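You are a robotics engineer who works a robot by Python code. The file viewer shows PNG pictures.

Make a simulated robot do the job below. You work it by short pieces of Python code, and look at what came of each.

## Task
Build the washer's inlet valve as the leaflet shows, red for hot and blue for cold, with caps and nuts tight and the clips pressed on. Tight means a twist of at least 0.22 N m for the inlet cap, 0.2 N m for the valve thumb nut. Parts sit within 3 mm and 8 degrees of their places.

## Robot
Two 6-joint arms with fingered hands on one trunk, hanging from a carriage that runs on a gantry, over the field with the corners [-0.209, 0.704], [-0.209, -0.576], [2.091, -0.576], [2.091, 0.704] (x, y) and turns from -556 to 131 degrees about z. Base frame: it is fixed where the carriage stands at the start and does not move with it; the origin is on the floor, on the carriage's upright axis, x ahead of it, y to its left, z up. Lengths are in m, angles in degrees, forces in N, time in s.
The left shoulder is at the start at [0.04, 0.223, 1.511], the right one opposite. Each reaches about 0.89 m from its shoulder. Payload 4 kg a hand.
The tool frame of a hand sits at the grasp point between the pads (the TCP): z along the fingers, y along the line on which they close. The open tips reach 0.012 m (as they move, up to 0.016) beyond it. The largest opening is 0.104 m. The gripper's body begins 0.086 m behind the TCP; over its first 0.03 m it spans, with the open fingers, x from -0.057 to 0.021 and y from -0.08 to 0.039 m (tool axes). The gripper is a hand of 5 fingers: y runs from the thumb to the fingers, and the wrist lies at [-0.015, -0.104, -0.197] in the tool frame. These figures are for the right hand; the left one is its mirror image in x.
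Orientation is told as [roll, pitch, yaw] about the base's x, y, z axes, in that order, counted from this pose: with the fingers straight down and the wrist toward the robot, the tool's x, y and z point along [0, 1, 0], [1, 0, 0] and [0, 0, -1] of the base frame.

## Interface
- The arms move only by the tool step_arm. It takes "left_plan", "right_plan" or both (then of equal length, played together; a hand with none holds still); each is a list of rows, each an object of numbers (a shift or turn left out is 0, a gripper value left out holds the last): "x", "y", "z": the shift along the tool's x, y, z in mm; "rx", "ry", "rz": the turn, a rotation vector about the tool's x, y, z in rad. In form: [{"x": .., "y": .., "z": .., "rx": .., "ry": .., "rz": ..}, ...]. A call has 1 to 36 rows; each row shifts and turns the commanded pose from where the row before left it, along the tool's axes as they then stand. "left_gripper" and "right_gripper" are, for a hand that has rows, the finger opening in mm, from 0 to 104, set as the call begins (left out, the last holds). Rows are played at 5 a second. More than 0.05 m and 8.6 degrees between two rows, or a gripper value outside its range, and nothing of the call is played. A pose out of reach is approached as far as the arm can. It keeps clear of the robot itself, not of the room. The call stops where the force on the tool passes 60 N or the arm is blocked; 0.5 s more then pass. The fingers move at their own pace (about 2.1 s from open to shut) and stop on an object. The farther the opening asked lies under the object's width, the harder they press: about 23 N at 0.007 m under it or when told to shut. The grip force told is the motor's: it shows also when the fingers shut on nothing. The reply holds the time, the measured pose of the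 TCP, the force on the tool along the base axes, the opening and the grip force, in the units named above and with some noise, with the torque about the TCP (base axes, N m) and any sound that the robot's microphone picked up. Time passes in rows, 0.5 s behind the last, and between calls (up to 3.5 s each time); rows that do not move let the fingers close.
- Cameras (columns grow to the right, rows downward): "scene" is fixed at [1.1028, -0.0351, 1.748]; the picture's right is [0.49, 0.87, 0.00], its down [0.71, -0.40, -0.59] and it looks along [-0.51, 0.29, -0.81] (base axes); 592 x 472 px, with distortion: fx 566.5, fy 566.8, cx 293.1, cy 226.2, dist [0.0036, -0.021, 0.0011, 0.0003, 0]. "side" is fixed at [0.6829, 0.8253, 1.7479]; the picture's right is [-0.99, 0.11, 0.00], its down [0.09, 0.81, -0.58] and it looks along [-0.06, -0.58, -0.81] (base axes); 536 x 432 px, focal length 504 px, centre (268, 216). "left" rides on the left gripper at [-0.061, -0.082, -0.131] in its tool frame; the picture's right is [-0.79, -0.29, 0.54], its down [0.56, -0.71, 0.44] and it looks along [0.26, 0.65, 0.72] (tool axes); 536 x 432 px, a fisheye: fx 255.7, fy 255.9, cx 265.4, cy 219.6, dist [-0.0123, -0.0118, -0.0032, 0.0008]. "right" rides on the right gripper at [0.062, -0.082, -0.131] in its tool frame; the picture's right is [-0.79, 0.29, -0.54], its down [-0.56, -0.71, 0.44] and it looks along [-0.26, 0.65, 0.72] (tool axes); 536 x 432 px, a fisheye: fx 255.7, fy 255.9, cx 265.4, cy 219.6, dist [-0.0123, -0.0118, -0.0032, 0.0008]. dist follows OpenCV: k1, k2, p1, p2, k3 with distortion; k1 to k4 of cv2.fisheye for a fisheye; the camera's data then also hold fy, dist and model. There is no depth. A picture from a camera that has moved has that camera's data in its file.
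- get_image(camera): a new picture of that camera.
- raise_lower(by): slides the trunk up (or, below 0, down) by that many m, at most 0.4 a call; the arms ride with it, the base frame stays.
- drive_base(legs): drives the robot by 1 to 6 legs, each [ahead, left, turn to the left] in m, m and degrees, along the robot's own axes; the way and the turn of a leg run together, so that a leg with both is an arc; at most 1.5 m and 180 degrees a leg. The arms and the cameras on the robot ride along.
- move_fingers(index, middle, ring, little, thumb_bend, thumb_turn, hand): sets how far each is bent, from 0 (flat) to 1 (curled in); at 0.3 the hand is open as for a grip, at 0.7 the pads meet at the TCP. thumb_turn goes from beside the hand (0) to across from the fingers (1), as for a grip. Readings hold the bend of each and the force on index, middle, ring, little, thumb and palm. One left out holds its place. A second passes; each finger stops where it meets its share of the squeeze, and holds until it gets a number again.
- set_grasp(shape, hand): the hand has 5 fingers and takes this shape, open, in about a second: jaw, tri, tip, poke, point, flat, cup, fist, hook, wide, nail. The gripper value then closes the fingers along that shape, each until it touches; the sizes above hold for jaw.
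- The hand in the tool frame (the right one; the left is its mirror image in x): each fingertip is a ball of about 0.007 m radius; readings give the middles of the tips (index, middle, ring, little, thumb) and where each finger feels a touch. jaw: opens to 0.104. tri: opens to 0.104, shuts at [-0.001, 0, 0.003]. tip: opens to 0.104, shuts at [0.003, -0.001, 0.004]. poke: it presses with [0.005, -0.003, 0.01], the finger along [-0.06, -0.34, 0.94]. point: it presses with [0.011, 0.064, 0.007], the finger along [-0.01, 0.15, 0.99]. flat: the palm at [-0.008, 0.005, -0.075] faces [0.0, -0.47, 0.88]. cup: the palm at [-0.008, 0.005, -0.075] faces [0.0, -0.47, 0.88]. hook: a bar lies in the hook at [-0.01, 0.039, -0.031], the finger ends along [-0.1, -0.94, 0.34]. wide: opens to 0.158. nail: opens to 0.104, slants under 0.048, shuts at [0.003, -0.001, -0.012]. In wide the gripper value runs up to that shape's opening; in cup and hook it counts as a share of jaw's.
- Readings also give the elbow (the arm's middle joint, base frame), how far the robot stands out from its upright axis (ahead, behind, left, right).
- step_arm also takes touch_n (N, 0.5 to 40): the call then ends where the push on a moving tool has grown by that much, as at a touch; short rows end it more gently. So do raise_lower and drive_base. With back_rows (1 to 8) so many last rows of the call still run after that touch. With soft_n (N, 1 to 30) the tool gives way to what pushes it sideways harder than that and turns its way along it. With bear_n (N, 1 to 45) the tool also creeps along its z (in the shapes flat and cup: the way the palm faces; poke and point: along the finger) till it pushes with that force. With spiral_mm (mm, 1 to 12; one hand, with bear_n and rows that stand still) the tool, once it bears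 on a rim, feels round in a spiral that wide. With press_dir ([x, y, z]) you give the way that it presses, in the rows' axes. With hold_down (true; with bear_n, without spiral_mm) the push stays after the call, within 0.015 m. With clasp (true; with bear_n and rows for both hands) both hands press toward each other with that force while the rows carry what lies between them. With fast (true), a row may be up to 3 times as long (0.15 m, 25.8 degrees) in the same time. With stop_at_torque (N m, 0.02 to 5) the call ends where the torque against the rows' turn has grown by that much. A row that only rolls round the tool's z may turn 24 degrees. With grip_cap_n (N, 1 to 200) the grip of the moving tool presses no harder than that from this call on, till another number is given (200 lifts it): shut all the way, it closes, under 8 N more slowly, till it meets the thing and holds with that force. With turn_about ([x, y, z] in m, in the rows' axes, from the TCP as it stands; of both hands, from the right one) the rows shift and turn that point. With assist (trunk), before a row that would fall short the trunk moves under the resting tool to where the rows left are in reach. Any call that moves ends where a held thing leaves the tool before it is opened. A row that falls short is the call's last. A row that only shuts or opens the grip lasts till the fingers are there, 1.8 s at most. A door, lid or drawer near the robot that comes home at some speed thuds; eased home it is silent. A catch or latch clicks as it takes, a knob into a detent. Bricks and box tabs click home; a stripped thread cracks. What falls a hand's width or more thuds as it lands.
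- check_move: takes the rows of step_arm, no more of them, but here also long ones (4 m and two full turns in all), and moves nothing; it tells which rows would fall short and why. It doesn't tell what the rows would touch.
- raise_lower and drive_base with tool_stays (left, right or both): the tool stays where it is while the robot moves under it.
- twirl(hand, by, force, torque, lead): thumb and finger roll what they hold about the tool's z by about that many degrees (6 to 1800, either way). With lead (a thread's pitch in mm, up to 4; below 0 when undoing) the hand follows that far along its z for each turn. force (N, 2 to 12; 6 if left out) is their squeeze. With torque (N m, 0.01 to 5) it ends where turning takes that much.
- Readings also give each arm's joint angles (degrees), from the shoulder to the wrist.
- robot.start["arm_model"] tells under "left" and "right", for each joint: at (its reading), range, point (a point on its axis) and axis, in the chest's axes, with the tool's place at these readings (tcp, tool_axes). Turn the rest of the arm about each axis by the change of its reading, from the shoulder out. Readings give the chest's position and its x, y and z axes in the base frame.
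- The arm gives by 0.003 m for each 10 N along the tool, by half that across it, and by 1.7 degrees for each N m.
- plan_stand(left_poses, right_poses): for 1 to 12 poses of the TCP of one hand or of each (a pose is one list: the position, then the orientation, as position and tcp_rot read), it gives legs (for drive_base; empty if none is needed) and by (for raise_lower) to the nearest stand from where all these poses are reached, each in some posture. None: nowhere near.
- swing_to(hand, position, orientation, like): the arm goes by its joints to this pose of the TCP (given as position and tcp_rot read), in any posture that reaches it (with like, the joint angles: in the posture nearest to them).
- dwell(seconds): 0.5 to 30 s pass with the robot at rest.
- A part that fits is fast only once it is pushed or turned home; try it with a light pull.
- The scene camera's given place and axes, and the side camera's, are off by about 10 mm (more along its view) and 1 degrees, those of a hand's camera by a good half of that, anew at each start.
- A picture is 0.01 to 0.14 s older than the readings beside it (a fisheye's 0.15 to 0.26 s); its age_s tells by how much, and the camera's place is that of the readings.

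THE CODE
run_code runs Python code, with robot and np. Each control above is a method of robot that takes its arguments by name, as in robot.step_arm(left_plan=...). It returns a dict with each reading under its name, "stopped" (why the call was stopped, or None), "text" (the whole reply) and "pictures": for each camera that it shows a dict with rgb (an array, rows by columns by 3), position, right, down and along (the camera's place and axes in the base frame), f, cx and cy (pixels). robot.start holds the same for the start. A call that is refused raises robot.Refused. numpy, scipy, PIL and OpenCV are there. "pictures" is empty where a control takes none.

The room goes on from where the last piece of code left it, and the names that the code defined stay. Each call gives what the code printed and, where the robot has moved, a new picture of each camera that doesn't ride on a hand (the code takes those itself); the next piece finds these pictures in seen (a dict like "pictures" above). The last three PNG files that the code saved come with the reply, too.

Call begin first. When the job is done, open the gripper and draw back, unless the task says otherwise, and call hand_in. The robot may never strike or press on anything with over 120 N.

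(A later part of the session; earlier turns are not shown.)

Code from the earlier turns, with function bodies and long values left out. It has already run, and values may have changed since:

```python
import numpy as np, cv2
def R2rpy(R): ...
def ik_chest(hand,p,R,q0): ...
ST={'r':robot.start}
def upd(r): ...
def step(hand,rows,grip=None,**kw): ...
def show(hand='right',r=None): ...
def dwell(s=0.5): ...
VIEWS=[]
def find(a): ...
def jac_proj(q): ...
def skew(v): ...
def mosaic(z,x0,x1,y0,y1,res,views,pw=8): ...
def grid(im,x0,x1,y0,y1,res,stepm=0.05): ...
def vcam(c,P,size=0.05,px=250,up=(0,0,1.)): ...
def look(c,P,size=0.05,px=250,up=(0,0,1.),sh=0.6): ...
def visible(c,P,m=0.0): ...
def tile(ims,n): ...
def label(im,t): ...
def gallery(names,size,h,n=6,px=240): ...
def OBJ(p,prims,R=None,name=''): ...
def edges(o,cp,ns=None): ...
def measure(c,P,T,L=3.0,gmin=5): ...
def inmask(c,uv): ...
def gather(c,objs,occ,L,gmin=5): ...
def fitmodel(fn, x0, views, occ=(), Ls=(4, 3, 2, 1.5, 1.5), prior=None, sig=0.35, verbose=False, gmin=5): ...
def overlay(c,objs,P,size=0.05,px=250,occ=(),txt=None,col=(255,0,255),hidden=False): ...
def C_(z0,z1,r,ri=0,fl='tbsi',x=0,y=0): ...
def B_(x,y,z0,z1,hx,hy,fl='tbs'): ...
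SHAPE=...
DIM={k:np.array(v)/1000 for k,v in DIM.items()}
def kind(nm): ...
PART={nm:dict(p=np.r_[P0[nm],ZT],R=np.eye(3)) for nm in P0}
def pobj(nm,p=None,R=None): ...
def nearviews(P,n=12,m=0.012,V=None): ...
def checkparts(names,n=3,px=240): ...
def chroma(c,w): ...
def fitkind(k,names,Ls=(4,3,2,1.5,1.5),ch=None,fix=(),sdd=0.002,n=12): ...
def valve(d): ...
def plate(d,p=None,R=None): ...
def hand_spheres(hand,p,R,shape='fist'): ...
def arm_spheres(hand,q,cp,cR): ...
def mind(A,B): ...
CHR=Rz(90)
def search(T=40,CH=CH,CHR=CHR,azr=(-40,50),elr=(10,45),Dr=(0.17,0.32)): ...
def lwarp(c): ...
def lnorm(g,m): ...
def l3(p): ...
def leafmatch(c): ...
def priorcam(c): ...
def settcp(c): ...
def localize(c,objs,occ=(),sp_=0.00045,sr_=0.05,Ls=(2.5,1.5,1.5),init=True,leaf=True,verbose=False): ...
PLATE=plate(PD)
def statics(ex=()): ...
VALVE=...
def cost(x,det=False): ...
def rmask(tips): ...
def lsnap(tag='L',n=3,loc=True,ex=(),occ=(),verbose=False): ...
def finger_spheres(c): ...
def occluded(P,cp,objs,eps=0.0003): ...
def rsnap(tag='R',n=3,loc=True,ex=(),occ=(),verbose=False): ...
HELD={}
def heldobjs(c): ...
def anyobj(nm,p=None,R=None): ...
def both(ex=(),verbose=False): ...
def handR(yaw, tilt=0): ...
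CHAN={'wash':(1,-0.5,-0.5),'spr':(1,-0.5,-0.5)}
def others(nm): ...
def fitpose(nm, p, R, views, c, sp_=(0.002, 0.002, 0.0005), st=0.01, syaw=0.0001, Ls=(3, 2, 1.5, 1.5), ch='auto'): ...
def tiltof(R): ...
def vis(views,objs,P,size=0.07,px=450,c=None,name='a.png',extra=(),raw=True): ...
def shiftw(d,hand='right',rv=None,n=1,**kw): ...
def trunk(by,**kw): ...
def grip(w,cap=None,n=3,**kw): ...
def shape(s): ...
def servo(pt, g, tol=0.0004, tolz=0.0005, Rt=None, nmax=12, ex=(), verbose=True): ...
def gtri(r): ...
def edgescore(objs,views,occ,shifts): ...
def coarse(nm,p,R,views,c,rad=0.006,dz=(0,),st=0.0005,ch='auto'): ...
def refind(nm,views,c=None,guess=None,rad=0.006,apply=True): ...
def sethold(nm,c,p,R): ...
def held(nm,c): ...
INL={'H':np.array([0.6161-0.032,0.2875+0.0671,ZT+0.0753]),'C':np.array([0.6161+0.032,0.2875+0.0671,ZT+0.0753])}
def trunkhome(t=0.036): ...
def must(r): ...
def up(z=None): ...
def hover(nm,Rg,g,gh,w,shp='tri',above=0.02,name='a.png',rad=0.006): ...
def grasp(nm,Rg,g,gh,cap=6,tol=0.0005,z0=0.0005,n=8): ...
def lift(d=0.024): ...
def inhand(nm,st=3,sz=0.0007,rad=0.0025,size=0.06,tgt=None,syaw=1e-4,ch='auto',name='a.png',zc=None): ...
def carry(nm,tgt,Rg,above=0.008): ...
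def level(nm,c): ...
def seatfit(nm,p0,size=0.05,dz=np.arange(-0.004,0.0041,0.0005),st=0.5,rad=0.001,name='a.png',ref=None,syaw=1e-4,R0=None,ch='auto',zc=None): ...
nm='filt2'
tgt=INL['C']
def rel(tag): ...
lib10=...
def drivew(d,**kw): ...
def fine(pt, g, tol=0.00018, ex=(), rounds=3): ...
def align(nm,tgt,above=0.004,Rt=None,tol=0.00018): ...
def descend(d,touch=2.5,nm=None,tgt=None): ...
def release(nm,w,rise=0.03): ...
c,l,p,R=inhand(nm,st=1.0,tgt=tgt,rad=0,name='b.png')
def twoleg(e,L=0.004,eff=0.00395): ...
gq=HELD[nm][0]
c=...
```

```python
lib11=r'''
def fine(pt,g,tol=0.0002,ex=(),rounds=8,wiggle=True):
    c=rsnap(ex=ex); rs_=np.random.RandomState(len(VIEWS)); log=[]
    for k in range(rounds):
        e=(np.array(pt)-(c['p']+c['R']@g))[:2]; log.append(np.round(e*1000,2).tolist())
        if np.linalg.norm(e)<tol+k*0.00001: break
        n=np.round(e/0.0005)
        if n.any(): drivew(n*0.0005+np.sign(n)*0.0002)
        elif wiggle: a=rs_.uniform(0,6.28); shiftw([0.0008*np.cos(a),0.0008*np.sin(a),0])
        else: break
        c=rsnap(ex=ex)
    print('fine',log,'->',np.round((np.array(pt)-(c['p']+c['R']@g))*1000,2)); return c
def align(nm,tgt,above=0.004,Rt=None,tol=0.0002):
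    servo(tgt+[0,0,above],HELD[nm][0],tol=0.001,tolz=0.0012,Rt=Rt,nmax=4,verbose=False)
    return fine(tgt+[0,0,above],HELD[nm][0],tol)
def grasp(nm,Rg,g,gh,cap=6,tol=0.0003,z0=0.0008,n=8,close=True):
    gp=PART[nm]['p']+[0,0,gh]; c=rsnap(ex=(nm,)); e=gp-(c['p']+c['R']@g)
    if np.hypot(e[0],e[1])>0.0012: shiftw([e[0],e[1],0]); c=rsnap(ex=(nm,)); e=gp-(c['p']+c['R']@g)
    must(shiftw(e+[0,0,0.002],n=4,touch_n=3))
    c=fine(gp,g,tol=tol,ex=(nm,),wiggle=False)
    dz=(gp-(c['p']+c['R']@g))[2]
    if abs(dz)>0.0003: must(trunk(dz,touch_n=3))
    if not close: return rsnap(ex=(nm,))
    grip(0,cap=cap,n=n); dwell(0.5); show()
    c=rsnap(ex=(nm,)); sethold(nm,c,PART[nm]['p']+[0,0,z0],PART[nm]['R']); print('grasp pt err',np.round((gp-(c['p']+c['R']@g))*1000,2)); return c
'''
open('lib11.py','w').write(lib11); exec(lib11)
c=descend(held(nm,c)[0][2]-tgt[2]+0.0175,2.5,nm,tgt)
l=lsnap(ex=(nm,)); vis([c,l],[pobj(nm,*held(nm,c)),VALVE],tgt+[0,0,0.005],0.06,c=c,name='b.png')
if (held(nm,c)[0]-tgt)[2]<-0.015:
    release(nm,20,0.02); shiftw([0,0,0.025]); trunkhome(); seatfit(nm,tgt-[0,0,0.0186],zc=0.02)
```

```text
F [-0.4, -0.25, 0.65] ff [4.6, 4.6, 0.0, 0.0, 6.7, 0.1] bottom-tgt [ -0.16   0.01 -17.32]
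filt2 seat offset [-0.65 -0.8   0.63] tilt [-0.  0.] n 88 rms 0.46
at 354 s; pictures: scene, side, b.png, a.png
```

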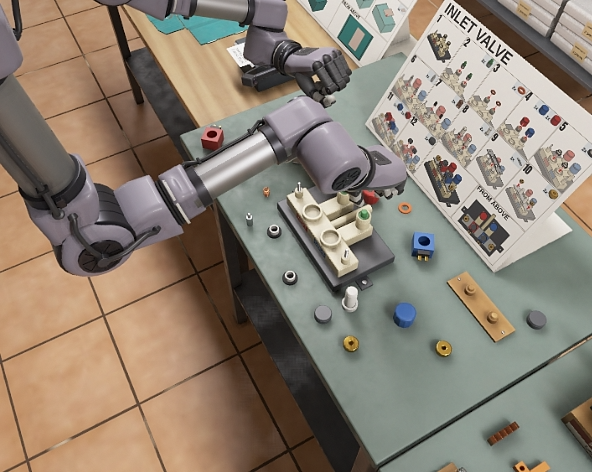

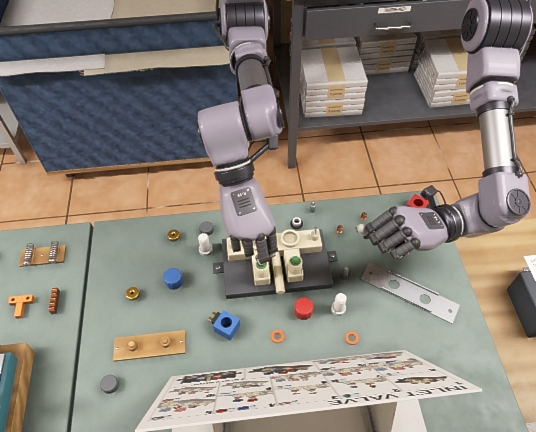

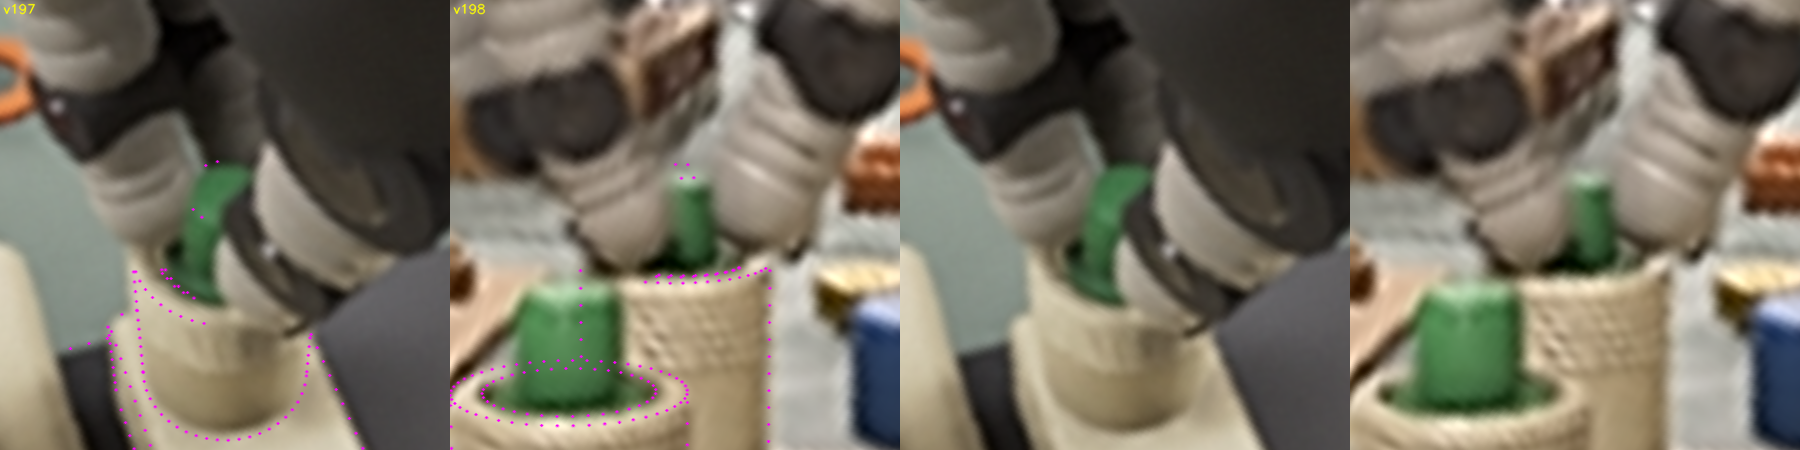

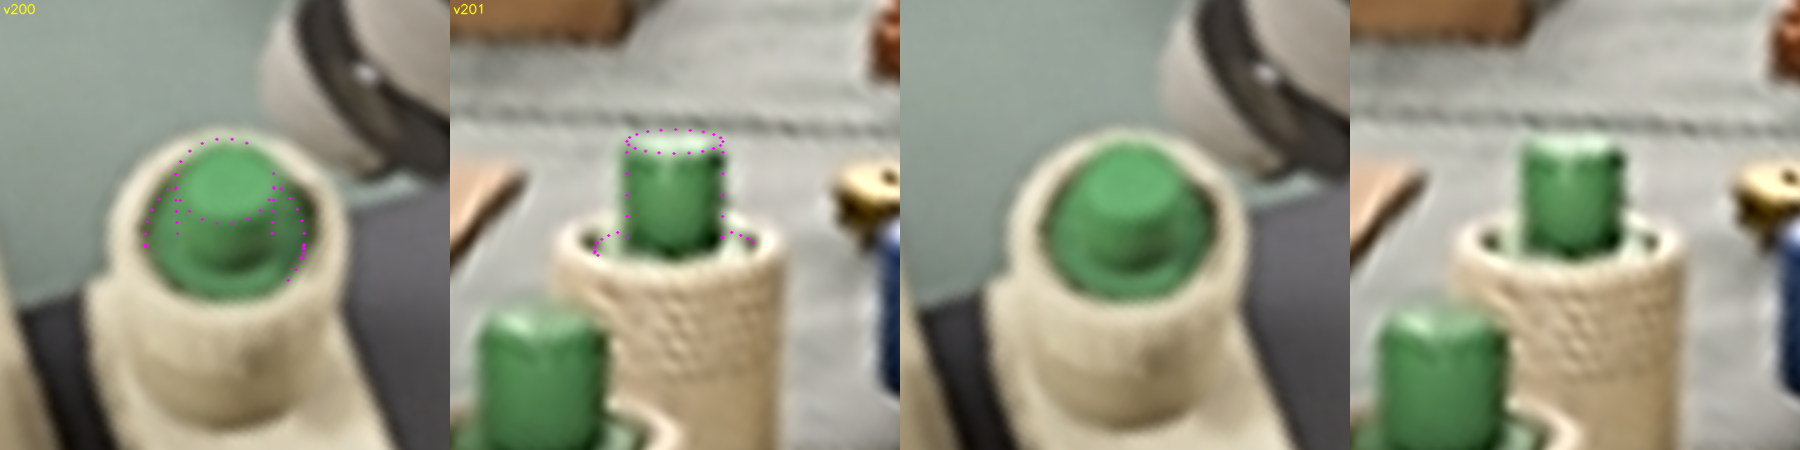

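```python
nm='wash2'; Rg=handR(115,1.0); gN=np.array([0.0044,-0.0007,-0.0045])
CH=np.array(ST['r']['chest position']); print(CH)
print(ik_chest('right',CHR.T@(PART[nm]['p']-CH),CHR.T@Rg,[15,20,0,60,40,-50,-40]))
up(); drivew(np.array([0.0,0.05])); show('left')
CH=np.array(ST['r']['chest position'])
print(ik_chest('right',CHR.T@(PART[nm]['p']-[0,0,0.005]-CH),CHR.T@Rg,[15,20,0,60,40,-50,-40]))
c,l,inf=hover(nm,Rg,gN,0.001,36,'nail',above=0.02); show()
```

```text
[ 0.3937 -0.1364  1.5108]
(array([ 36.7758,   1.8878,   0.    ,  25.868 ,  33.5792, -31.8495, -49.645 ]), np.float64(4.702500656587869e-13))
left p [0.4857, 0.4478, 1.0337] rot [-4.8, -61.5, 18.8] F [0.1, 0.8, 0.3] T [0.02, 0.01, 0.0] w 0.0001 gf 0.1 ff [0.0, 0.0, 0.0, 0.1, 0.0, 0.0] q [32.7, -7.6, 0.0, 33.7, 100.1, -74.1, -114.9]
(array([ 20.8668,   1.8142,   0.    ,  51.1173,  26.9332, -39.7542, -41.037 ]), np.float64(5.924338112206459e-13))
wash2 at [0.631 0.469] moved [-0.03  0.33] n 86 rms 0.43
right p [0.635, 0.4712, 0.8773] rot [0.0, -1.1, 115.1] F [0.0, -0.8, -1.0] T [-0.03, -0.01, -0.01] w 0.0364 gf 0.1 ff [0.0, 0.1, 0.1, 0.0, 0.0, 0.0] q [18.5, 2.4, 0.0, 58.7, 25.0, -44.3, -37.9]
at 362 s; pictures: scene, side, a.png
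```

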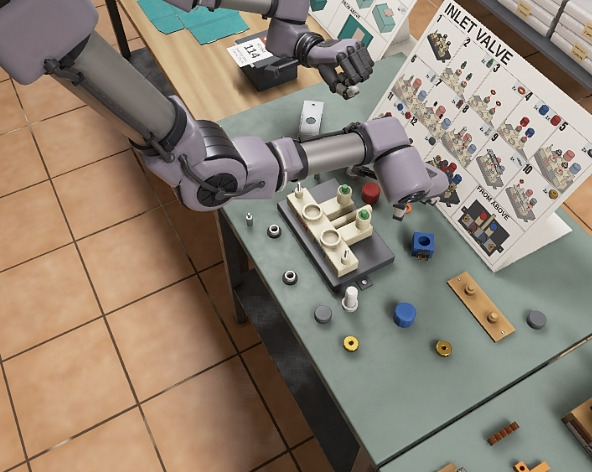

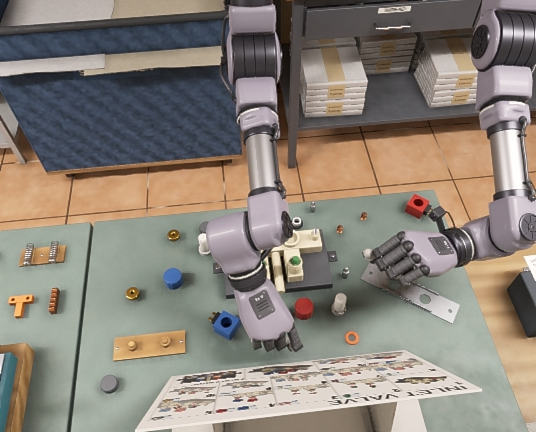

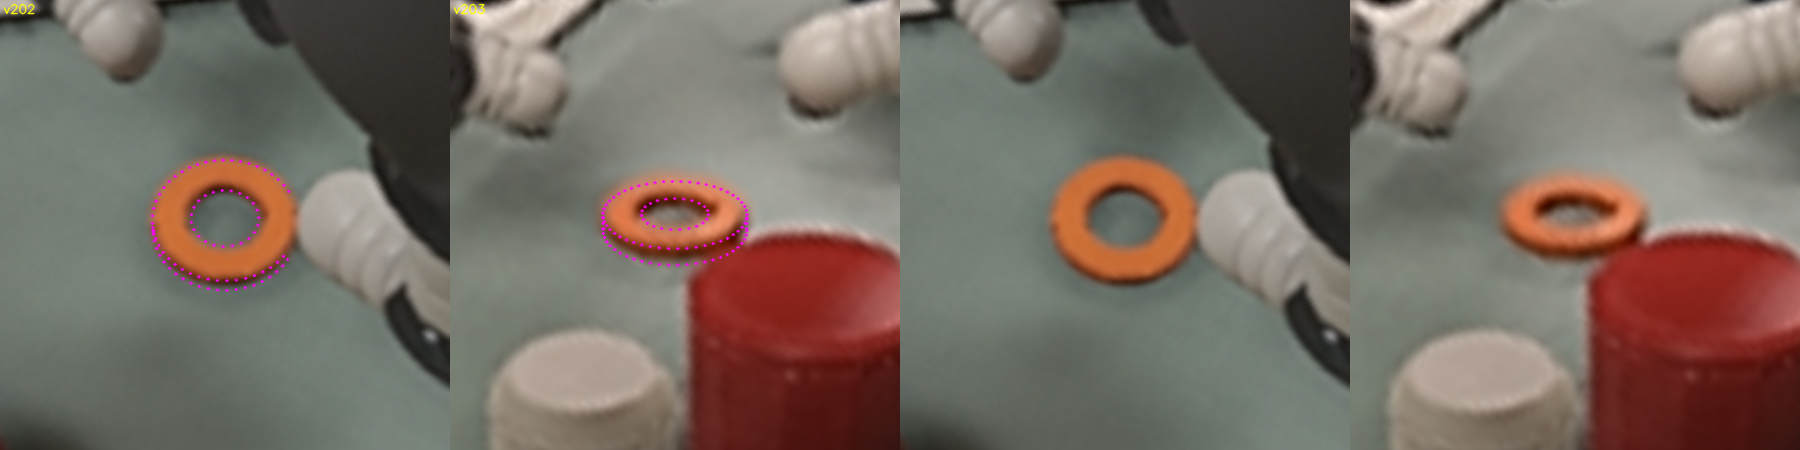

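```python
DIM['wash']=np.array([3.0,12.8,6.5])/1000
for n in ('wash1','wash2'):
    vs=nearviews(PART[n]['p'],10)+([c,l] if n=='wash2' else [])
    p,R,inf=fitpose(n,PART[n]['p']+[0,0,0.001],np.eye(3),vs,None,sp_=(0.001,0.001,0.001),Ls=(1.5,1.5)); print(n,p,inf['rms']); PART[n]['p']=p
gp=PART[nm]['p'].copy(); gp[2]=0.861
c=rsnap(ex=(nm,)); must(shiftw(gp+[0,0,0.006]-(c['p']+c['R']@gN),n=4,touch_n=3))
c=fine(gp+[0,0,0.006],gN,tol=0.0003,ex=(nm,),wiggle=False)
r=trunk(-0.009,touch_n=3); r=dwell(0.5); show(); print(r['right_mean force'],r['right_fingertips'])
c,l=both(ex=(nm,)); print('tcp',c['p'],[ (c['p']+c['R']@t) for t in c['tips'][[0,4]]])
vis([c,l],[pobj(nm)],gp,0.08,c=c)
```

```text
wash1 [0.4949 0.4875 0.8607] 0.23281416704492405
wash2 [0.6309 0.4685 0.8608] 0.23483634235320455
fine [[-0.52, 0.1], [-0.49, 0.1], [-0.47, 0.12], [-0.48, 0.11], [-0.5, 0.1], [-0.49, 0.09], [-0.5, 0.11], [-0.48, 0.11]] -> [-0.48  0.12 -0.44]
right p [0.6346, 0.47, 0.8558] rot [0.0, -1.0, 115.1] F [-0.2, -0.6, 3.0] T [-0.05, -0.08, 0.0] w 0.0366 gf 0.1 ff [0.0, 0.0, 0.0, 0.0, 2.8, 0.1] q [19.9, 2.4, 0.0, 54.3, 26.4, -41.8, -39.8]
[-0.08, -0.75, 2.94] [[0.0079, 0.0249, -0.0114], [-0.0102, -0.0037, -0.0487], [-0.0264, -0.0066, -0.0548], [-0.0414, -0.0096, -0.0622], [-0.0002, -0.026, -0.0132]]
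tcp [0.6353 0.471  0.855 ] [array([0.6177, 0.49  , 0.8668]), array([0.6466, 0.4473, 0.8677])]
at 374 s; pictures: scene, side, a.png
```

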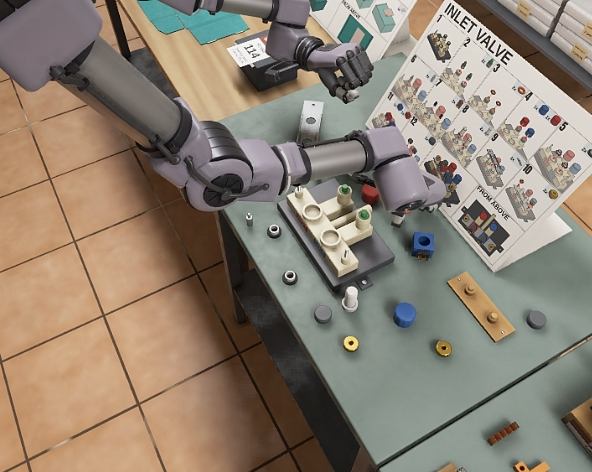

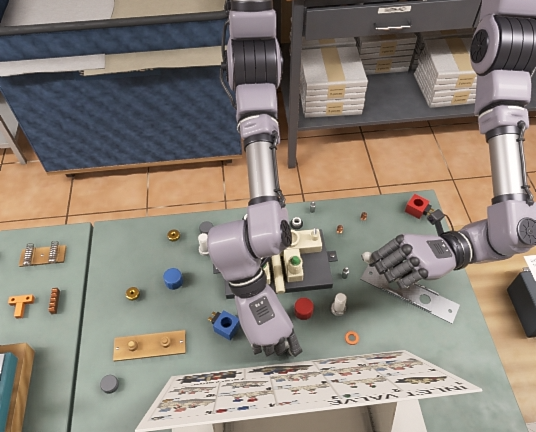

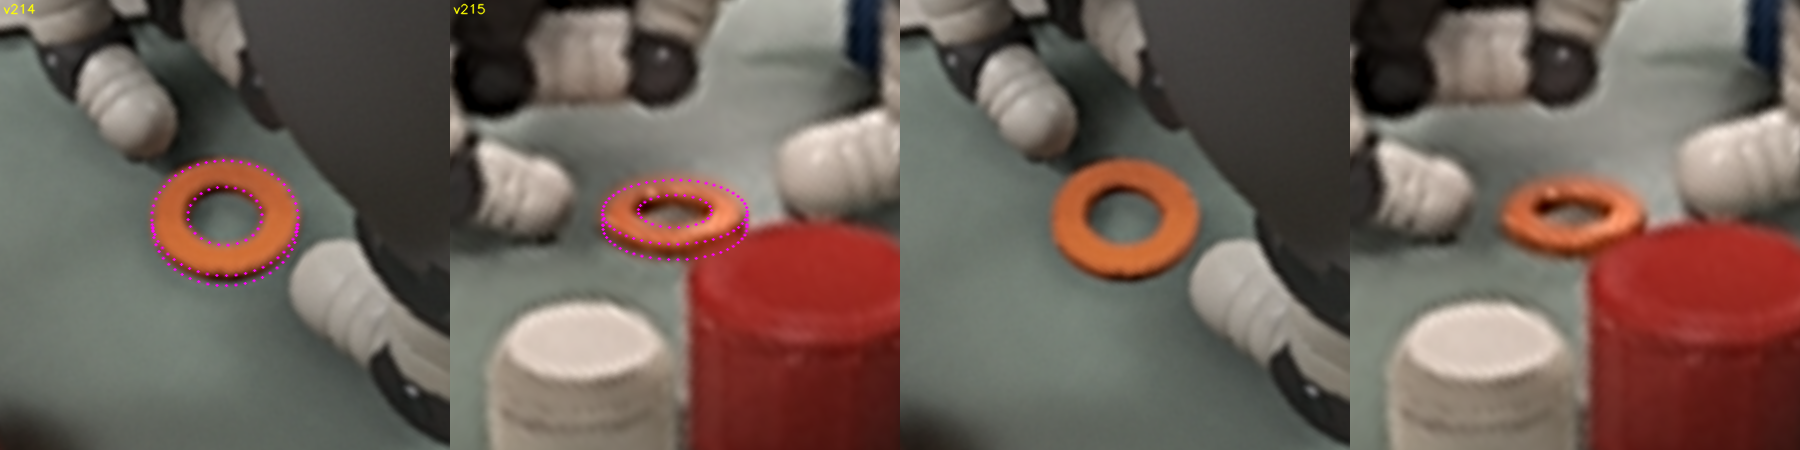

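```python
lib12=r'''
def qdrive(n):
    # shift the carriage by n half-millimetres (world x,y)
    n=np.array(n,float)
    if np.abs(n).max()<4:
        b=np.where(n!=0,np.sign(n),0)*4
        drivew(-b*0.0005-np.sign(b)*0.0002); n=n+b
    drivew(n*0.0005+np.sign(n)*0.0002)
def fine(pt,g,tol=0.0002,ex=(),rounds=8,wiggle=True):
    c=rsnap(ex=ex); rs_=np.random.RandomState(len(VIEWS)); log=[]
    for k in range(rounds):
        e=(np.array(pt)-(c['p']+c['R']@g))[:2]; log.append(np.round(e*1000,2).tolist())
        if np.linalg.norm(e)<tol+k*0.00001: break
        n=np.round(e/0.0005)
        if n.any(): qdrive(n)
        elif wiggle: a=rs_.uniform(0,6.28); shiftw([0.0008*np.cos(a),0.0008*np.sin(a),0])
        else: break
        c=rsnap(ex=ex)
    print('fine',log,'->',np.round((np.array(pt)-(c['p']+c['R']@g))*1000,2)); return c
'''
open('lib12.py','w').write(lib12); exec(lib12)
trunk(0.005); Rg=handR(115,-0.4)
servo(gp+[0,0,0.004],gN,tol=0.001,tolz=0.002,Rt=Rg,nmax=3,ex=(nm,))
c=fine(gp+[0,0,0.004],gN,tol=0.0003,ex=(nm,),wiggle=False); print(R2rpy(c['R']))
r=trunk(-0.009,touch_n=3); r=dwell(1); show(); print(r['right_mean force'],r['right_fingertips'])
c,l=both(ex=(nm,)); print('tcp',c['p'],[ (c['p']+c['R']@t) for t in c['tips'][[0,4]]])
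```

```text
err [-0.67  0.22  1.6 ];  err [0.47 0.19 1.73];
fine [[0.56, 0.17], [0.57, 0.24], [0.37, 0.17], [0.57, 0.22], [0.58, 0.2], [-0.64, 0.22], [-0.34, 0.25], [-0.53, 0.21]] -> [-0.47  0.29  1.65]
[  0.1384   0.2536 115.0615]
STOPPED: the force on the tool changed by as much as was asked; the commanded pose is now the measured one
right p [0.6348, 0.4714, 0.8552] rot [0.1, 0.1, 115.1] F [0.6, -0.2, 1.7] T [0.02, 0.01, -0.03] w 0.0361 gf 0.1 ff [1.8, 0.1, 0.1, 0.0, 0.4, 0.1] q [20.6, 2.1, 0.0, 53.8, 25.0, -43.0, -38.6]
[0.38, -0.34, 2.12] [[0.0079, 0.0249, -0.0114], [-0.0102, -0.0037, -0.0487], [-0.0264, -0.0066, -0.0548], [-0.0414, -0.0096, -0.0622], [-0.0002, -0.026, -0.0132]]
tcp [0.635  0.4719 0.855 ] [array([0.6173, 0.4911, 0.8664]), array([0.6463, 0.4484, 0.8683])]
at 395 s; pictures: scene, side
```

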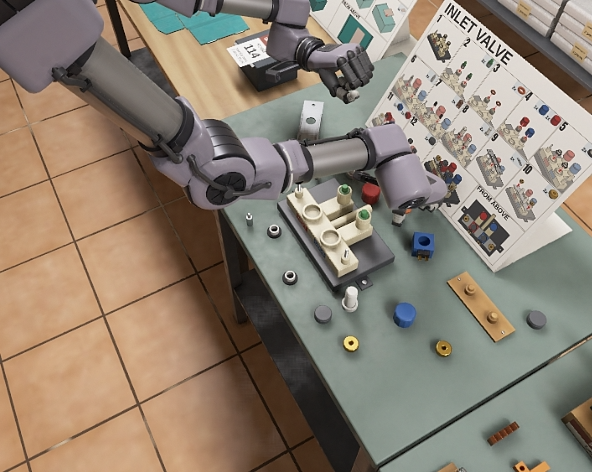

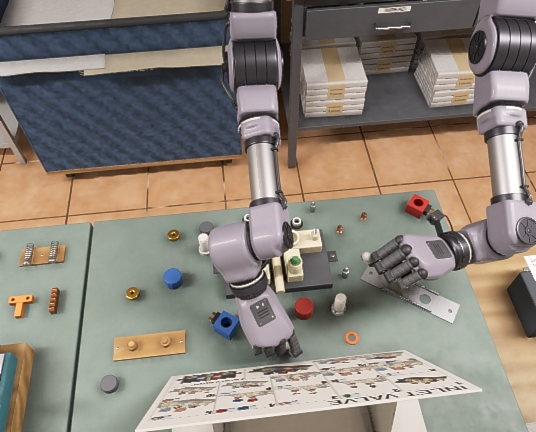

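```python
r=grip(0,cap=5,n=6,bear_n=3); show(); print(r['right_fingertips'])
c,l=both(ex=(nm,)); sethold(nm,c,PART[nm]['p'],np.eye(3)); vis([c,l],[pobj(nm)],gp,0.06,c=c,name='b.png')
step('right',[dict(z=-8)]*3); show()
c,l,p,R=inhand(nm,st=4,sz=0.001,size=0.06)
```

```text
right p [0.6348, 0.4716, 0.855] rot [0.1, 0.2, 115.1] F [-0.5, -1.4, 1.8] T [-0.03, -0.01, -0.02] w 0.0178 gf 5.3 ff [5.6, 0.0, 0.0, 0.1, 5.9, 0.1] q [20.8, 2.1, 0.0, 53.5, 24.9, -42.9, -38.6]
[[0.0069, 0.013, -0.0123], [-0.0106, -0.0036, -0.0525], [-0.0253, -0.007, -0.0606], [-0.0421, -0.0092, -0.0655], [-0.0003, -0.0201, -0.012]]
right p [0.6358, 0.4723, 0.8774] rot [0.1, 0.1, 115.0] F [0.8, -0.8, -0.6] T [-0.01, 0.0, 0.0] w 0.0168 gf 5.2 ff [4.7, 0.0, 0.0, 0.0, 4.6, 0.1] q [18.6, 2.1, 0.0, 60.8, 22.9, -47.5, -35.6]
inhand d [ 1.89 -1.78 -0.35] tilt [-1.  -2.5] sd [0.09 0.19 0.21 0.94 1.13 0.  ] n 127 rms 0.48
at 399 s; pictures: scene, side, b.png, a.png
```

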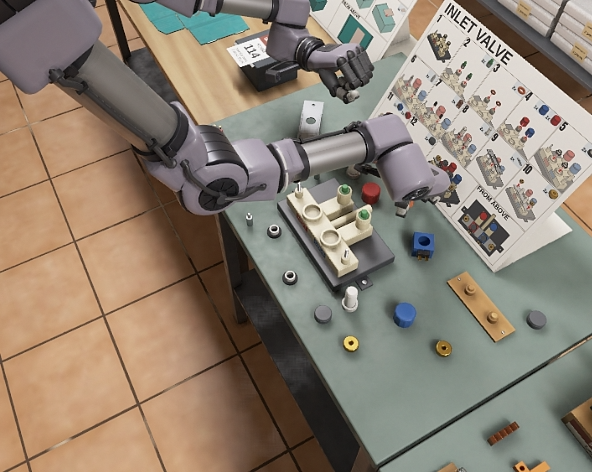

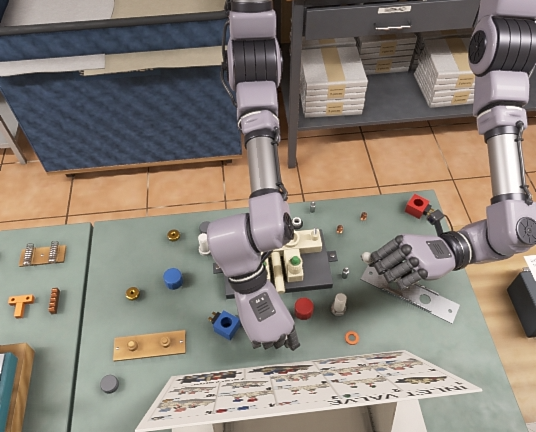

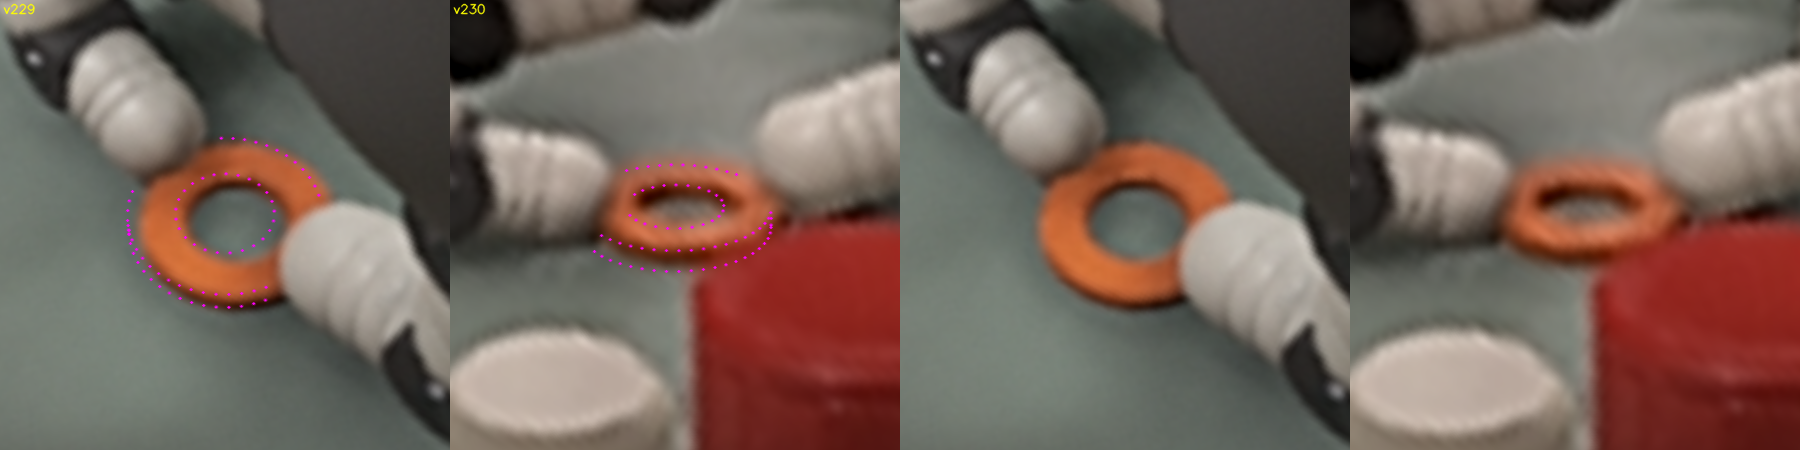

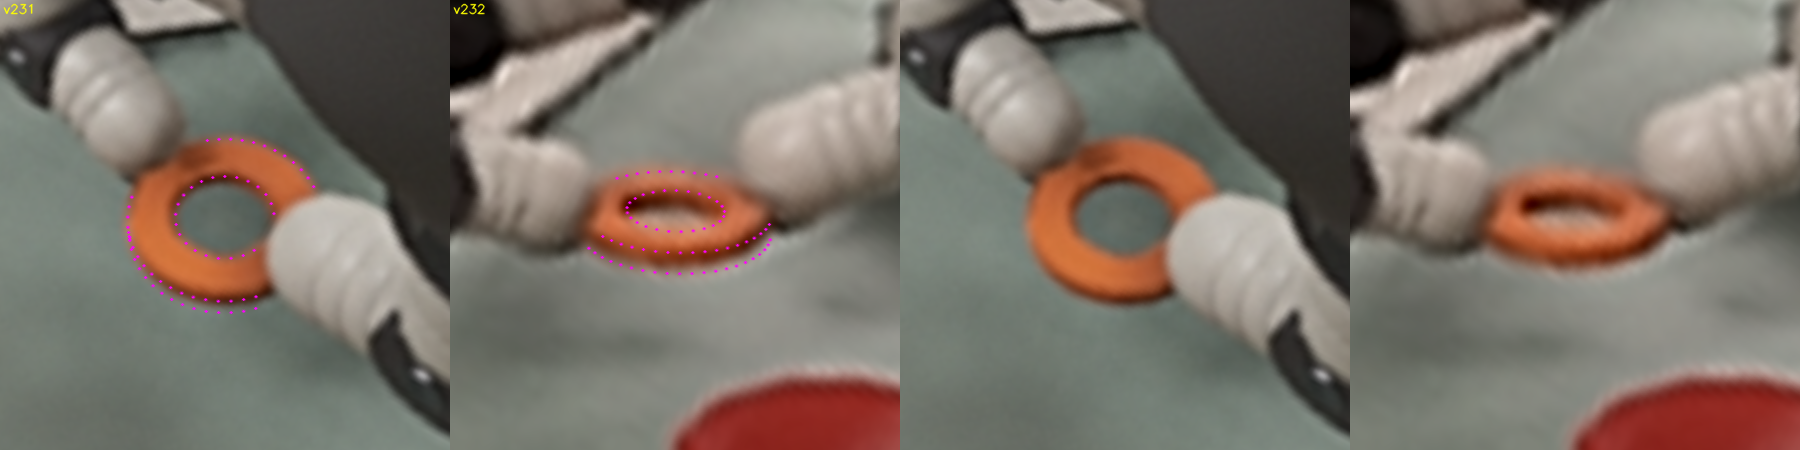

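```python
SHAPE['wash']=lambda d:[C_(0,d[0],d[1],d[2],'ti')]; CHAN.pop('wash',None); DIM['wash']=np.array([3.0,12.6,6.6])/1000
c,l,p,R=inhand(nm,st=4,sz=0.001,size=0.05,name='b.png')
up(); drivew(np.array([0.0,-0.05])); trunkhome(); up()
tgt=INL['C']+[0,0,0.011]; Rp=handR(110,0)
carry(nm,tgt,Rp,0.008); show(); c,l,p,R=inhand(nm,st=3,sz=0.001,tgt=tgt,size=0.06,zc=-0.005)
```

```text
inhand d [-0.25  0.28  0.39] tilt [ 0.1 -1.1] sd [0.14 0.17 0.18 0.86 1.01 0.  ] n 97 rms 0.19 
right p [0.6485, 0.3591, 0.9466] rot [0.1, 0.2, 110.0] F [-0.7, 0.3, -0.2] T [-0.02, 0.03, -0.03] w 0.0167 gf 5.2 ff [5.6, 0.0, 0.1, 0.0, 4.5, 0.0] q [3.7, 3.6, 0.0, 90.1, 17.3, -59.4, -23.1]
inhand d [-0.27 -0.07 -0.4 ] tilt [-2. -2.] sd [0.12 0.15 0.15 0.81 0.96 0.  ] n 97 rms 0.18 to tgt [-0.58 -0.31  5.89]
at 405 s; pictures: scene, side, b.png, a.png
```

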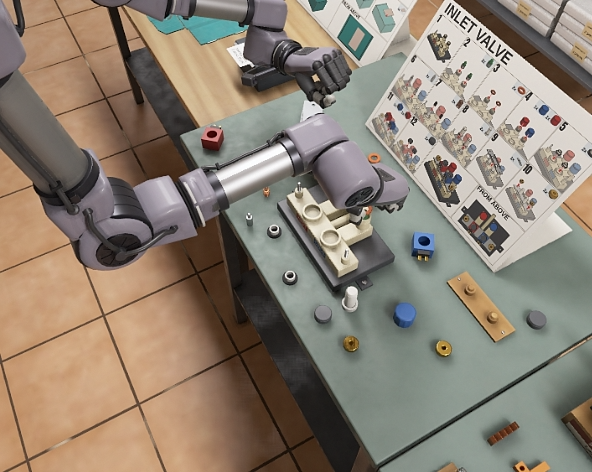

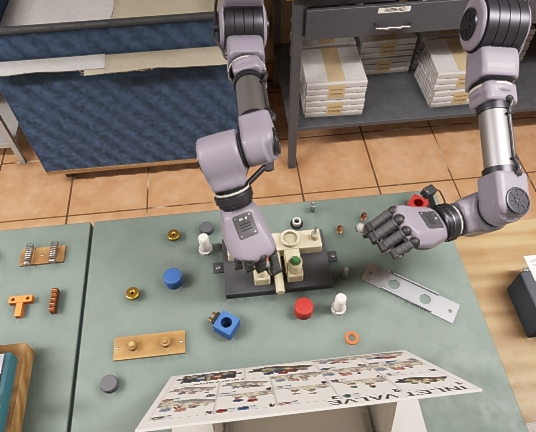

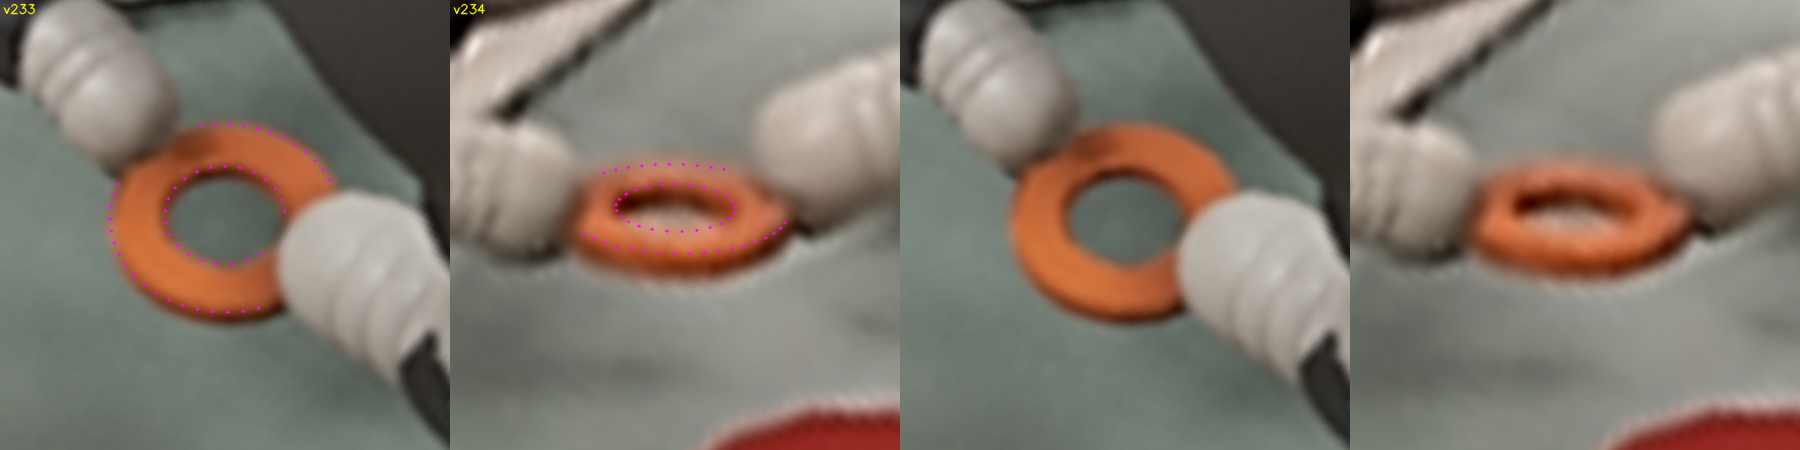

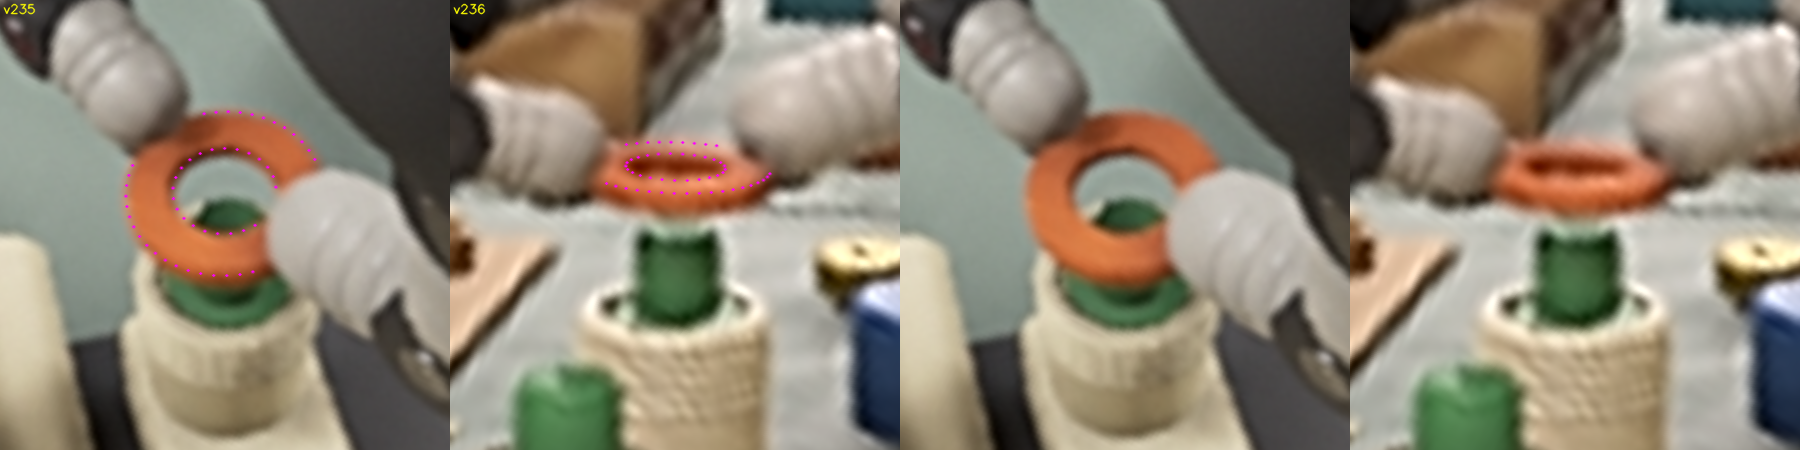

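```python
c=rsnap()
for d in ([2.2,0],[-2.7,0],[2.5,0],[-2.0,0],[1.5,0],[-1.2,0],[1.0,0],[-1.7,0],[2.7,2.2],[-2.2,-2.7],[3.2,1.2],[-3.2,-0.7],[2.4,2.4],[-2.4,-2.4]):
    p0=c['p']; drivew(np.array(d)/1000); c=rsnap(); print(d,np.round((c['p']-p0)*1000,2),np.round((c['p']-tgt)*1000,2))
```

```text
[2.2, 0] [ 2.15 -0.05 -0.07] [4.77 4.53 0.25]
[-2.7, 0] [-2.06  0.04  0.05] [2.71 4.57 0.31]
[2.5, 0] [ 1.95 -0.03 -0.05] [4.65 4.54 0.26]
[-2.0, 0] [-2.07  0.    0.03] [2.58 4.54 0.29]
[1.5, 0] [ 1.09  0.01 -0.01] [3.67 4.55 0.28]
[-1.2, 0] [-0.95 -0.   -0.01] [2.72 4.55 0.26]
[1.0, 0] [0.96 0.01 0.06] [3.68 4.56 0.32]
[-1.7, 0] [-1.07  0.   -0.02] [2.61 4.56 0.29]
[2.7, 2.2] [ 2.06  1.95 -0.07] [4.67 6.51 0.22]
[-2.2, -2.7] [-1.94 -2.93  0.11] [2.73 3.59 0.34]
[3.2, 1.2] [ 3.48  0.97 -0.03] [6.21 4.56 0.31]
[-3.2, -0.7] [-2.92 -1.01 -0.04] [3.29 3.55 0.27]
[2.4, 2.4] [1.93 1.98 0.04] [5.22 5.52 0.31]
[-2.4, -2.4] [-1.92 -1.92  0.  ] [3.31 3.6  0.31]
at 423 s; pictures: scene, side
```

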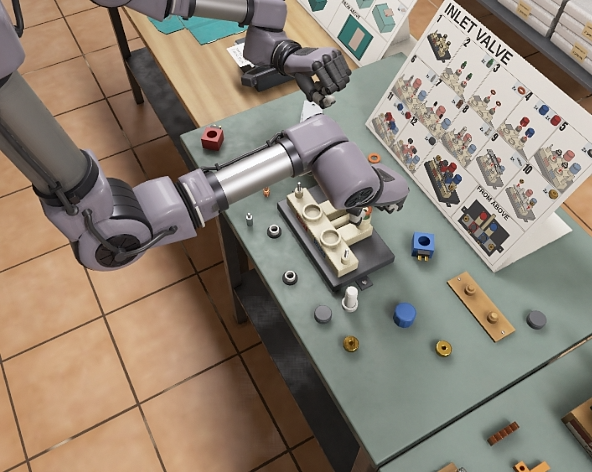

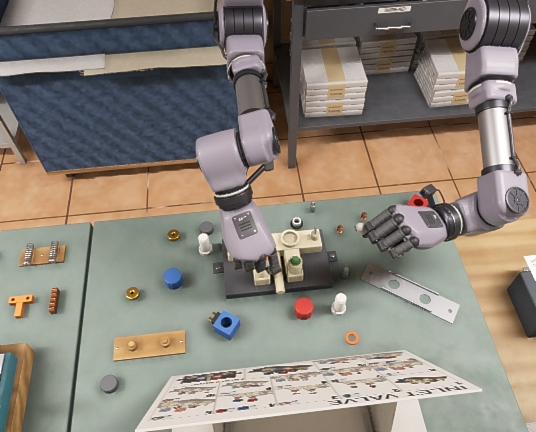

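```python
lib13=r'''
LATU=np.array([0.5,0.866]); LATV=np.array([0.866,-0.5])
def fine(pt,g,tol=0.0002,ex=(),rounds=14,wiggle=True):
    c=rsnap(ex=ex); log=[]
    for k in range(rounds):
        e=(np.array(pt)-(c['p']+c['R']@g))[:2]*1000; log.append(np.round(e,2).tolist())
        if np.linalg.norm(e)<tol*1000+k*0.012: break
        n=np.round(e); r=e-n
        if n.any() and (np.linalg.norm(r)<tol*1000+k*0.012 or not wiggle or np.abs(n).max()>2): drivew(n*0.001+np.sign(n)*0.0001)
        elif wiggle:
            best=None
            for i in range(-2,3):
                for j in range(-2,3):
                    if i==0 and j==0: continue
                    d=i*LATU+j*LATV; q=e-d; s=np.linalg.norm(q-np.round(q))+0.04*np.linalg.norm(d)+0.02*np.linalg.norm(np.round(q))
                    if best is None or s<best[0]: best=(s,d)
            shiftw(np.r_[best[1]/1000,0])
        else: break
        c=rsnap(ex=ex)
    print('fine',log,'->',np.round((np.array(pt)-(c['p']+c['R']@g))*1000,2)); return c
'''
open('lib13.py','w').write(lib13); exec(lib13)
c=fine(tgt+[0,0,0.004],HELD[nm][0],tol=0.00025)
c,l,p,R=inhand(nm,st=2,sz=0.0005,tgt=tgt,size=0.06,zc=-0.005,rad=0,name='b.png')
tgt=INL['C']
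if np.hypot(*(p-tgt)[:2])<0.0005:
    c=descend(p[2]-tgt[2]-0.002,2,nm,tgt)
    c=descend(0.003,1.5,nm,tgt)
    c,l,p,R=inhand(nm,st=2,sz=0.001,tgt=tgt,size=0.06,zc=0,rad=0)
```

```text
fine [[-0.03, 1.29], [1.04, 3.49], [0.04, 0.44], [0.91, -0.15], [-0.18, -0.09]] -> [-0.18 -0.09 -1.75]
inhand d [ 0.26 -0.06 -0.07] tilt [-2.8 -2. ] sd [0.13 0.15 0.15 0.84 0.93 0.  ] n 94 rms 0.24 to tgt [0.37 0.04 5.66]
F [0.08, 0.35, -0.25] ff [5.4, 0.1, 0.1, 0.0, 4.7, 0.0] bottom-tgt [0.37 0.02 1.85]
STOPPED: the force on the tool changed by as much as was asked; the commanded pose is now the measured one
F [-0.56, -0.15, 0.7] ff [5.8, 0.1, 0.0, 0.0, 4.7, 0.0] bottom-tgt [0.46 0.25 0.99]
inhand d [-0.21  0.14  0.09] tilt [-3.5 -1.3] sd [0.14 0.2  0.25 0.87 1.29 0.  ] n 73 rms 0.28 to tgt [0.26 0.39 1.09]
at 434 s; pictures: scene, side, b.png, a.png
```

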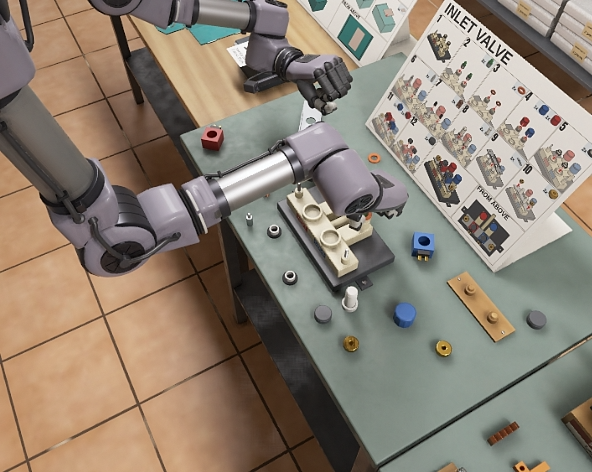

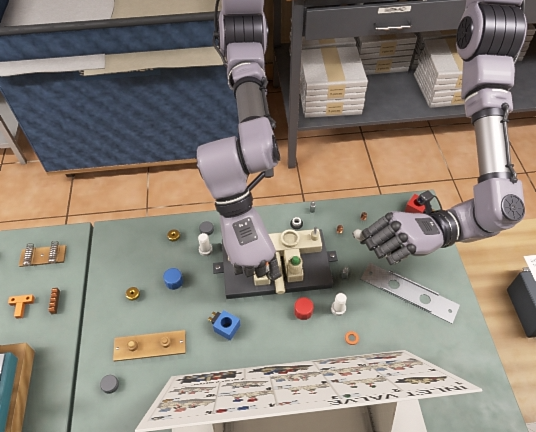

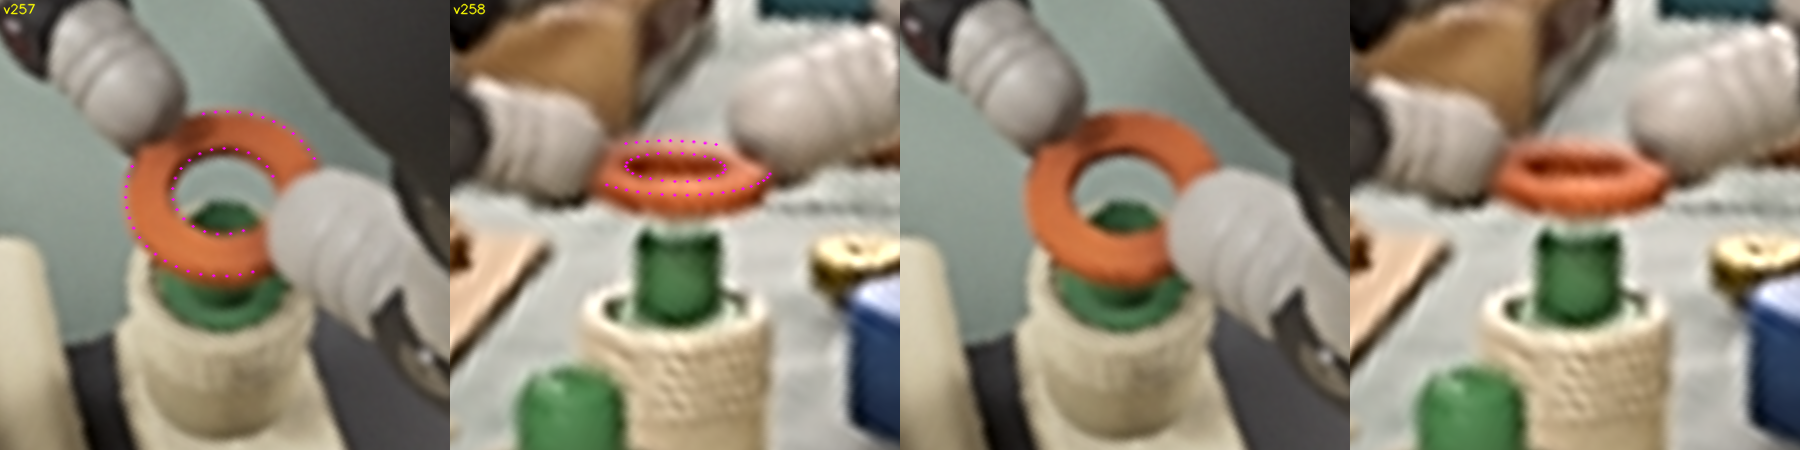

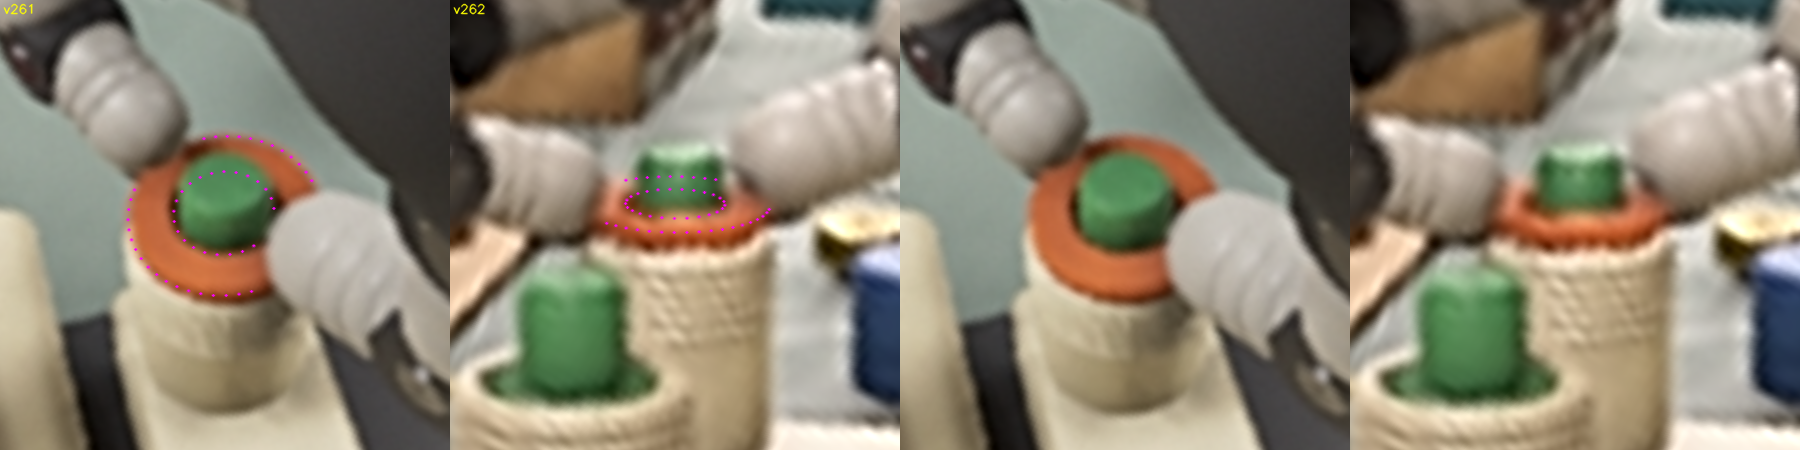

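```python
release(nm,34,0.02); shiftw([0,0,0.02]); trunkhome(); c,l,p,R=seatfit(nm,tgt,st=2,rad=0.002,dz=(-0.001,0,0.001))
```

```text
wash2 seat offset [0.17 0.4  0.59] tilt [ 0.9 -0.7] n 120 rms 0.36
at 440 s; pictures: scene, side, a.png
```

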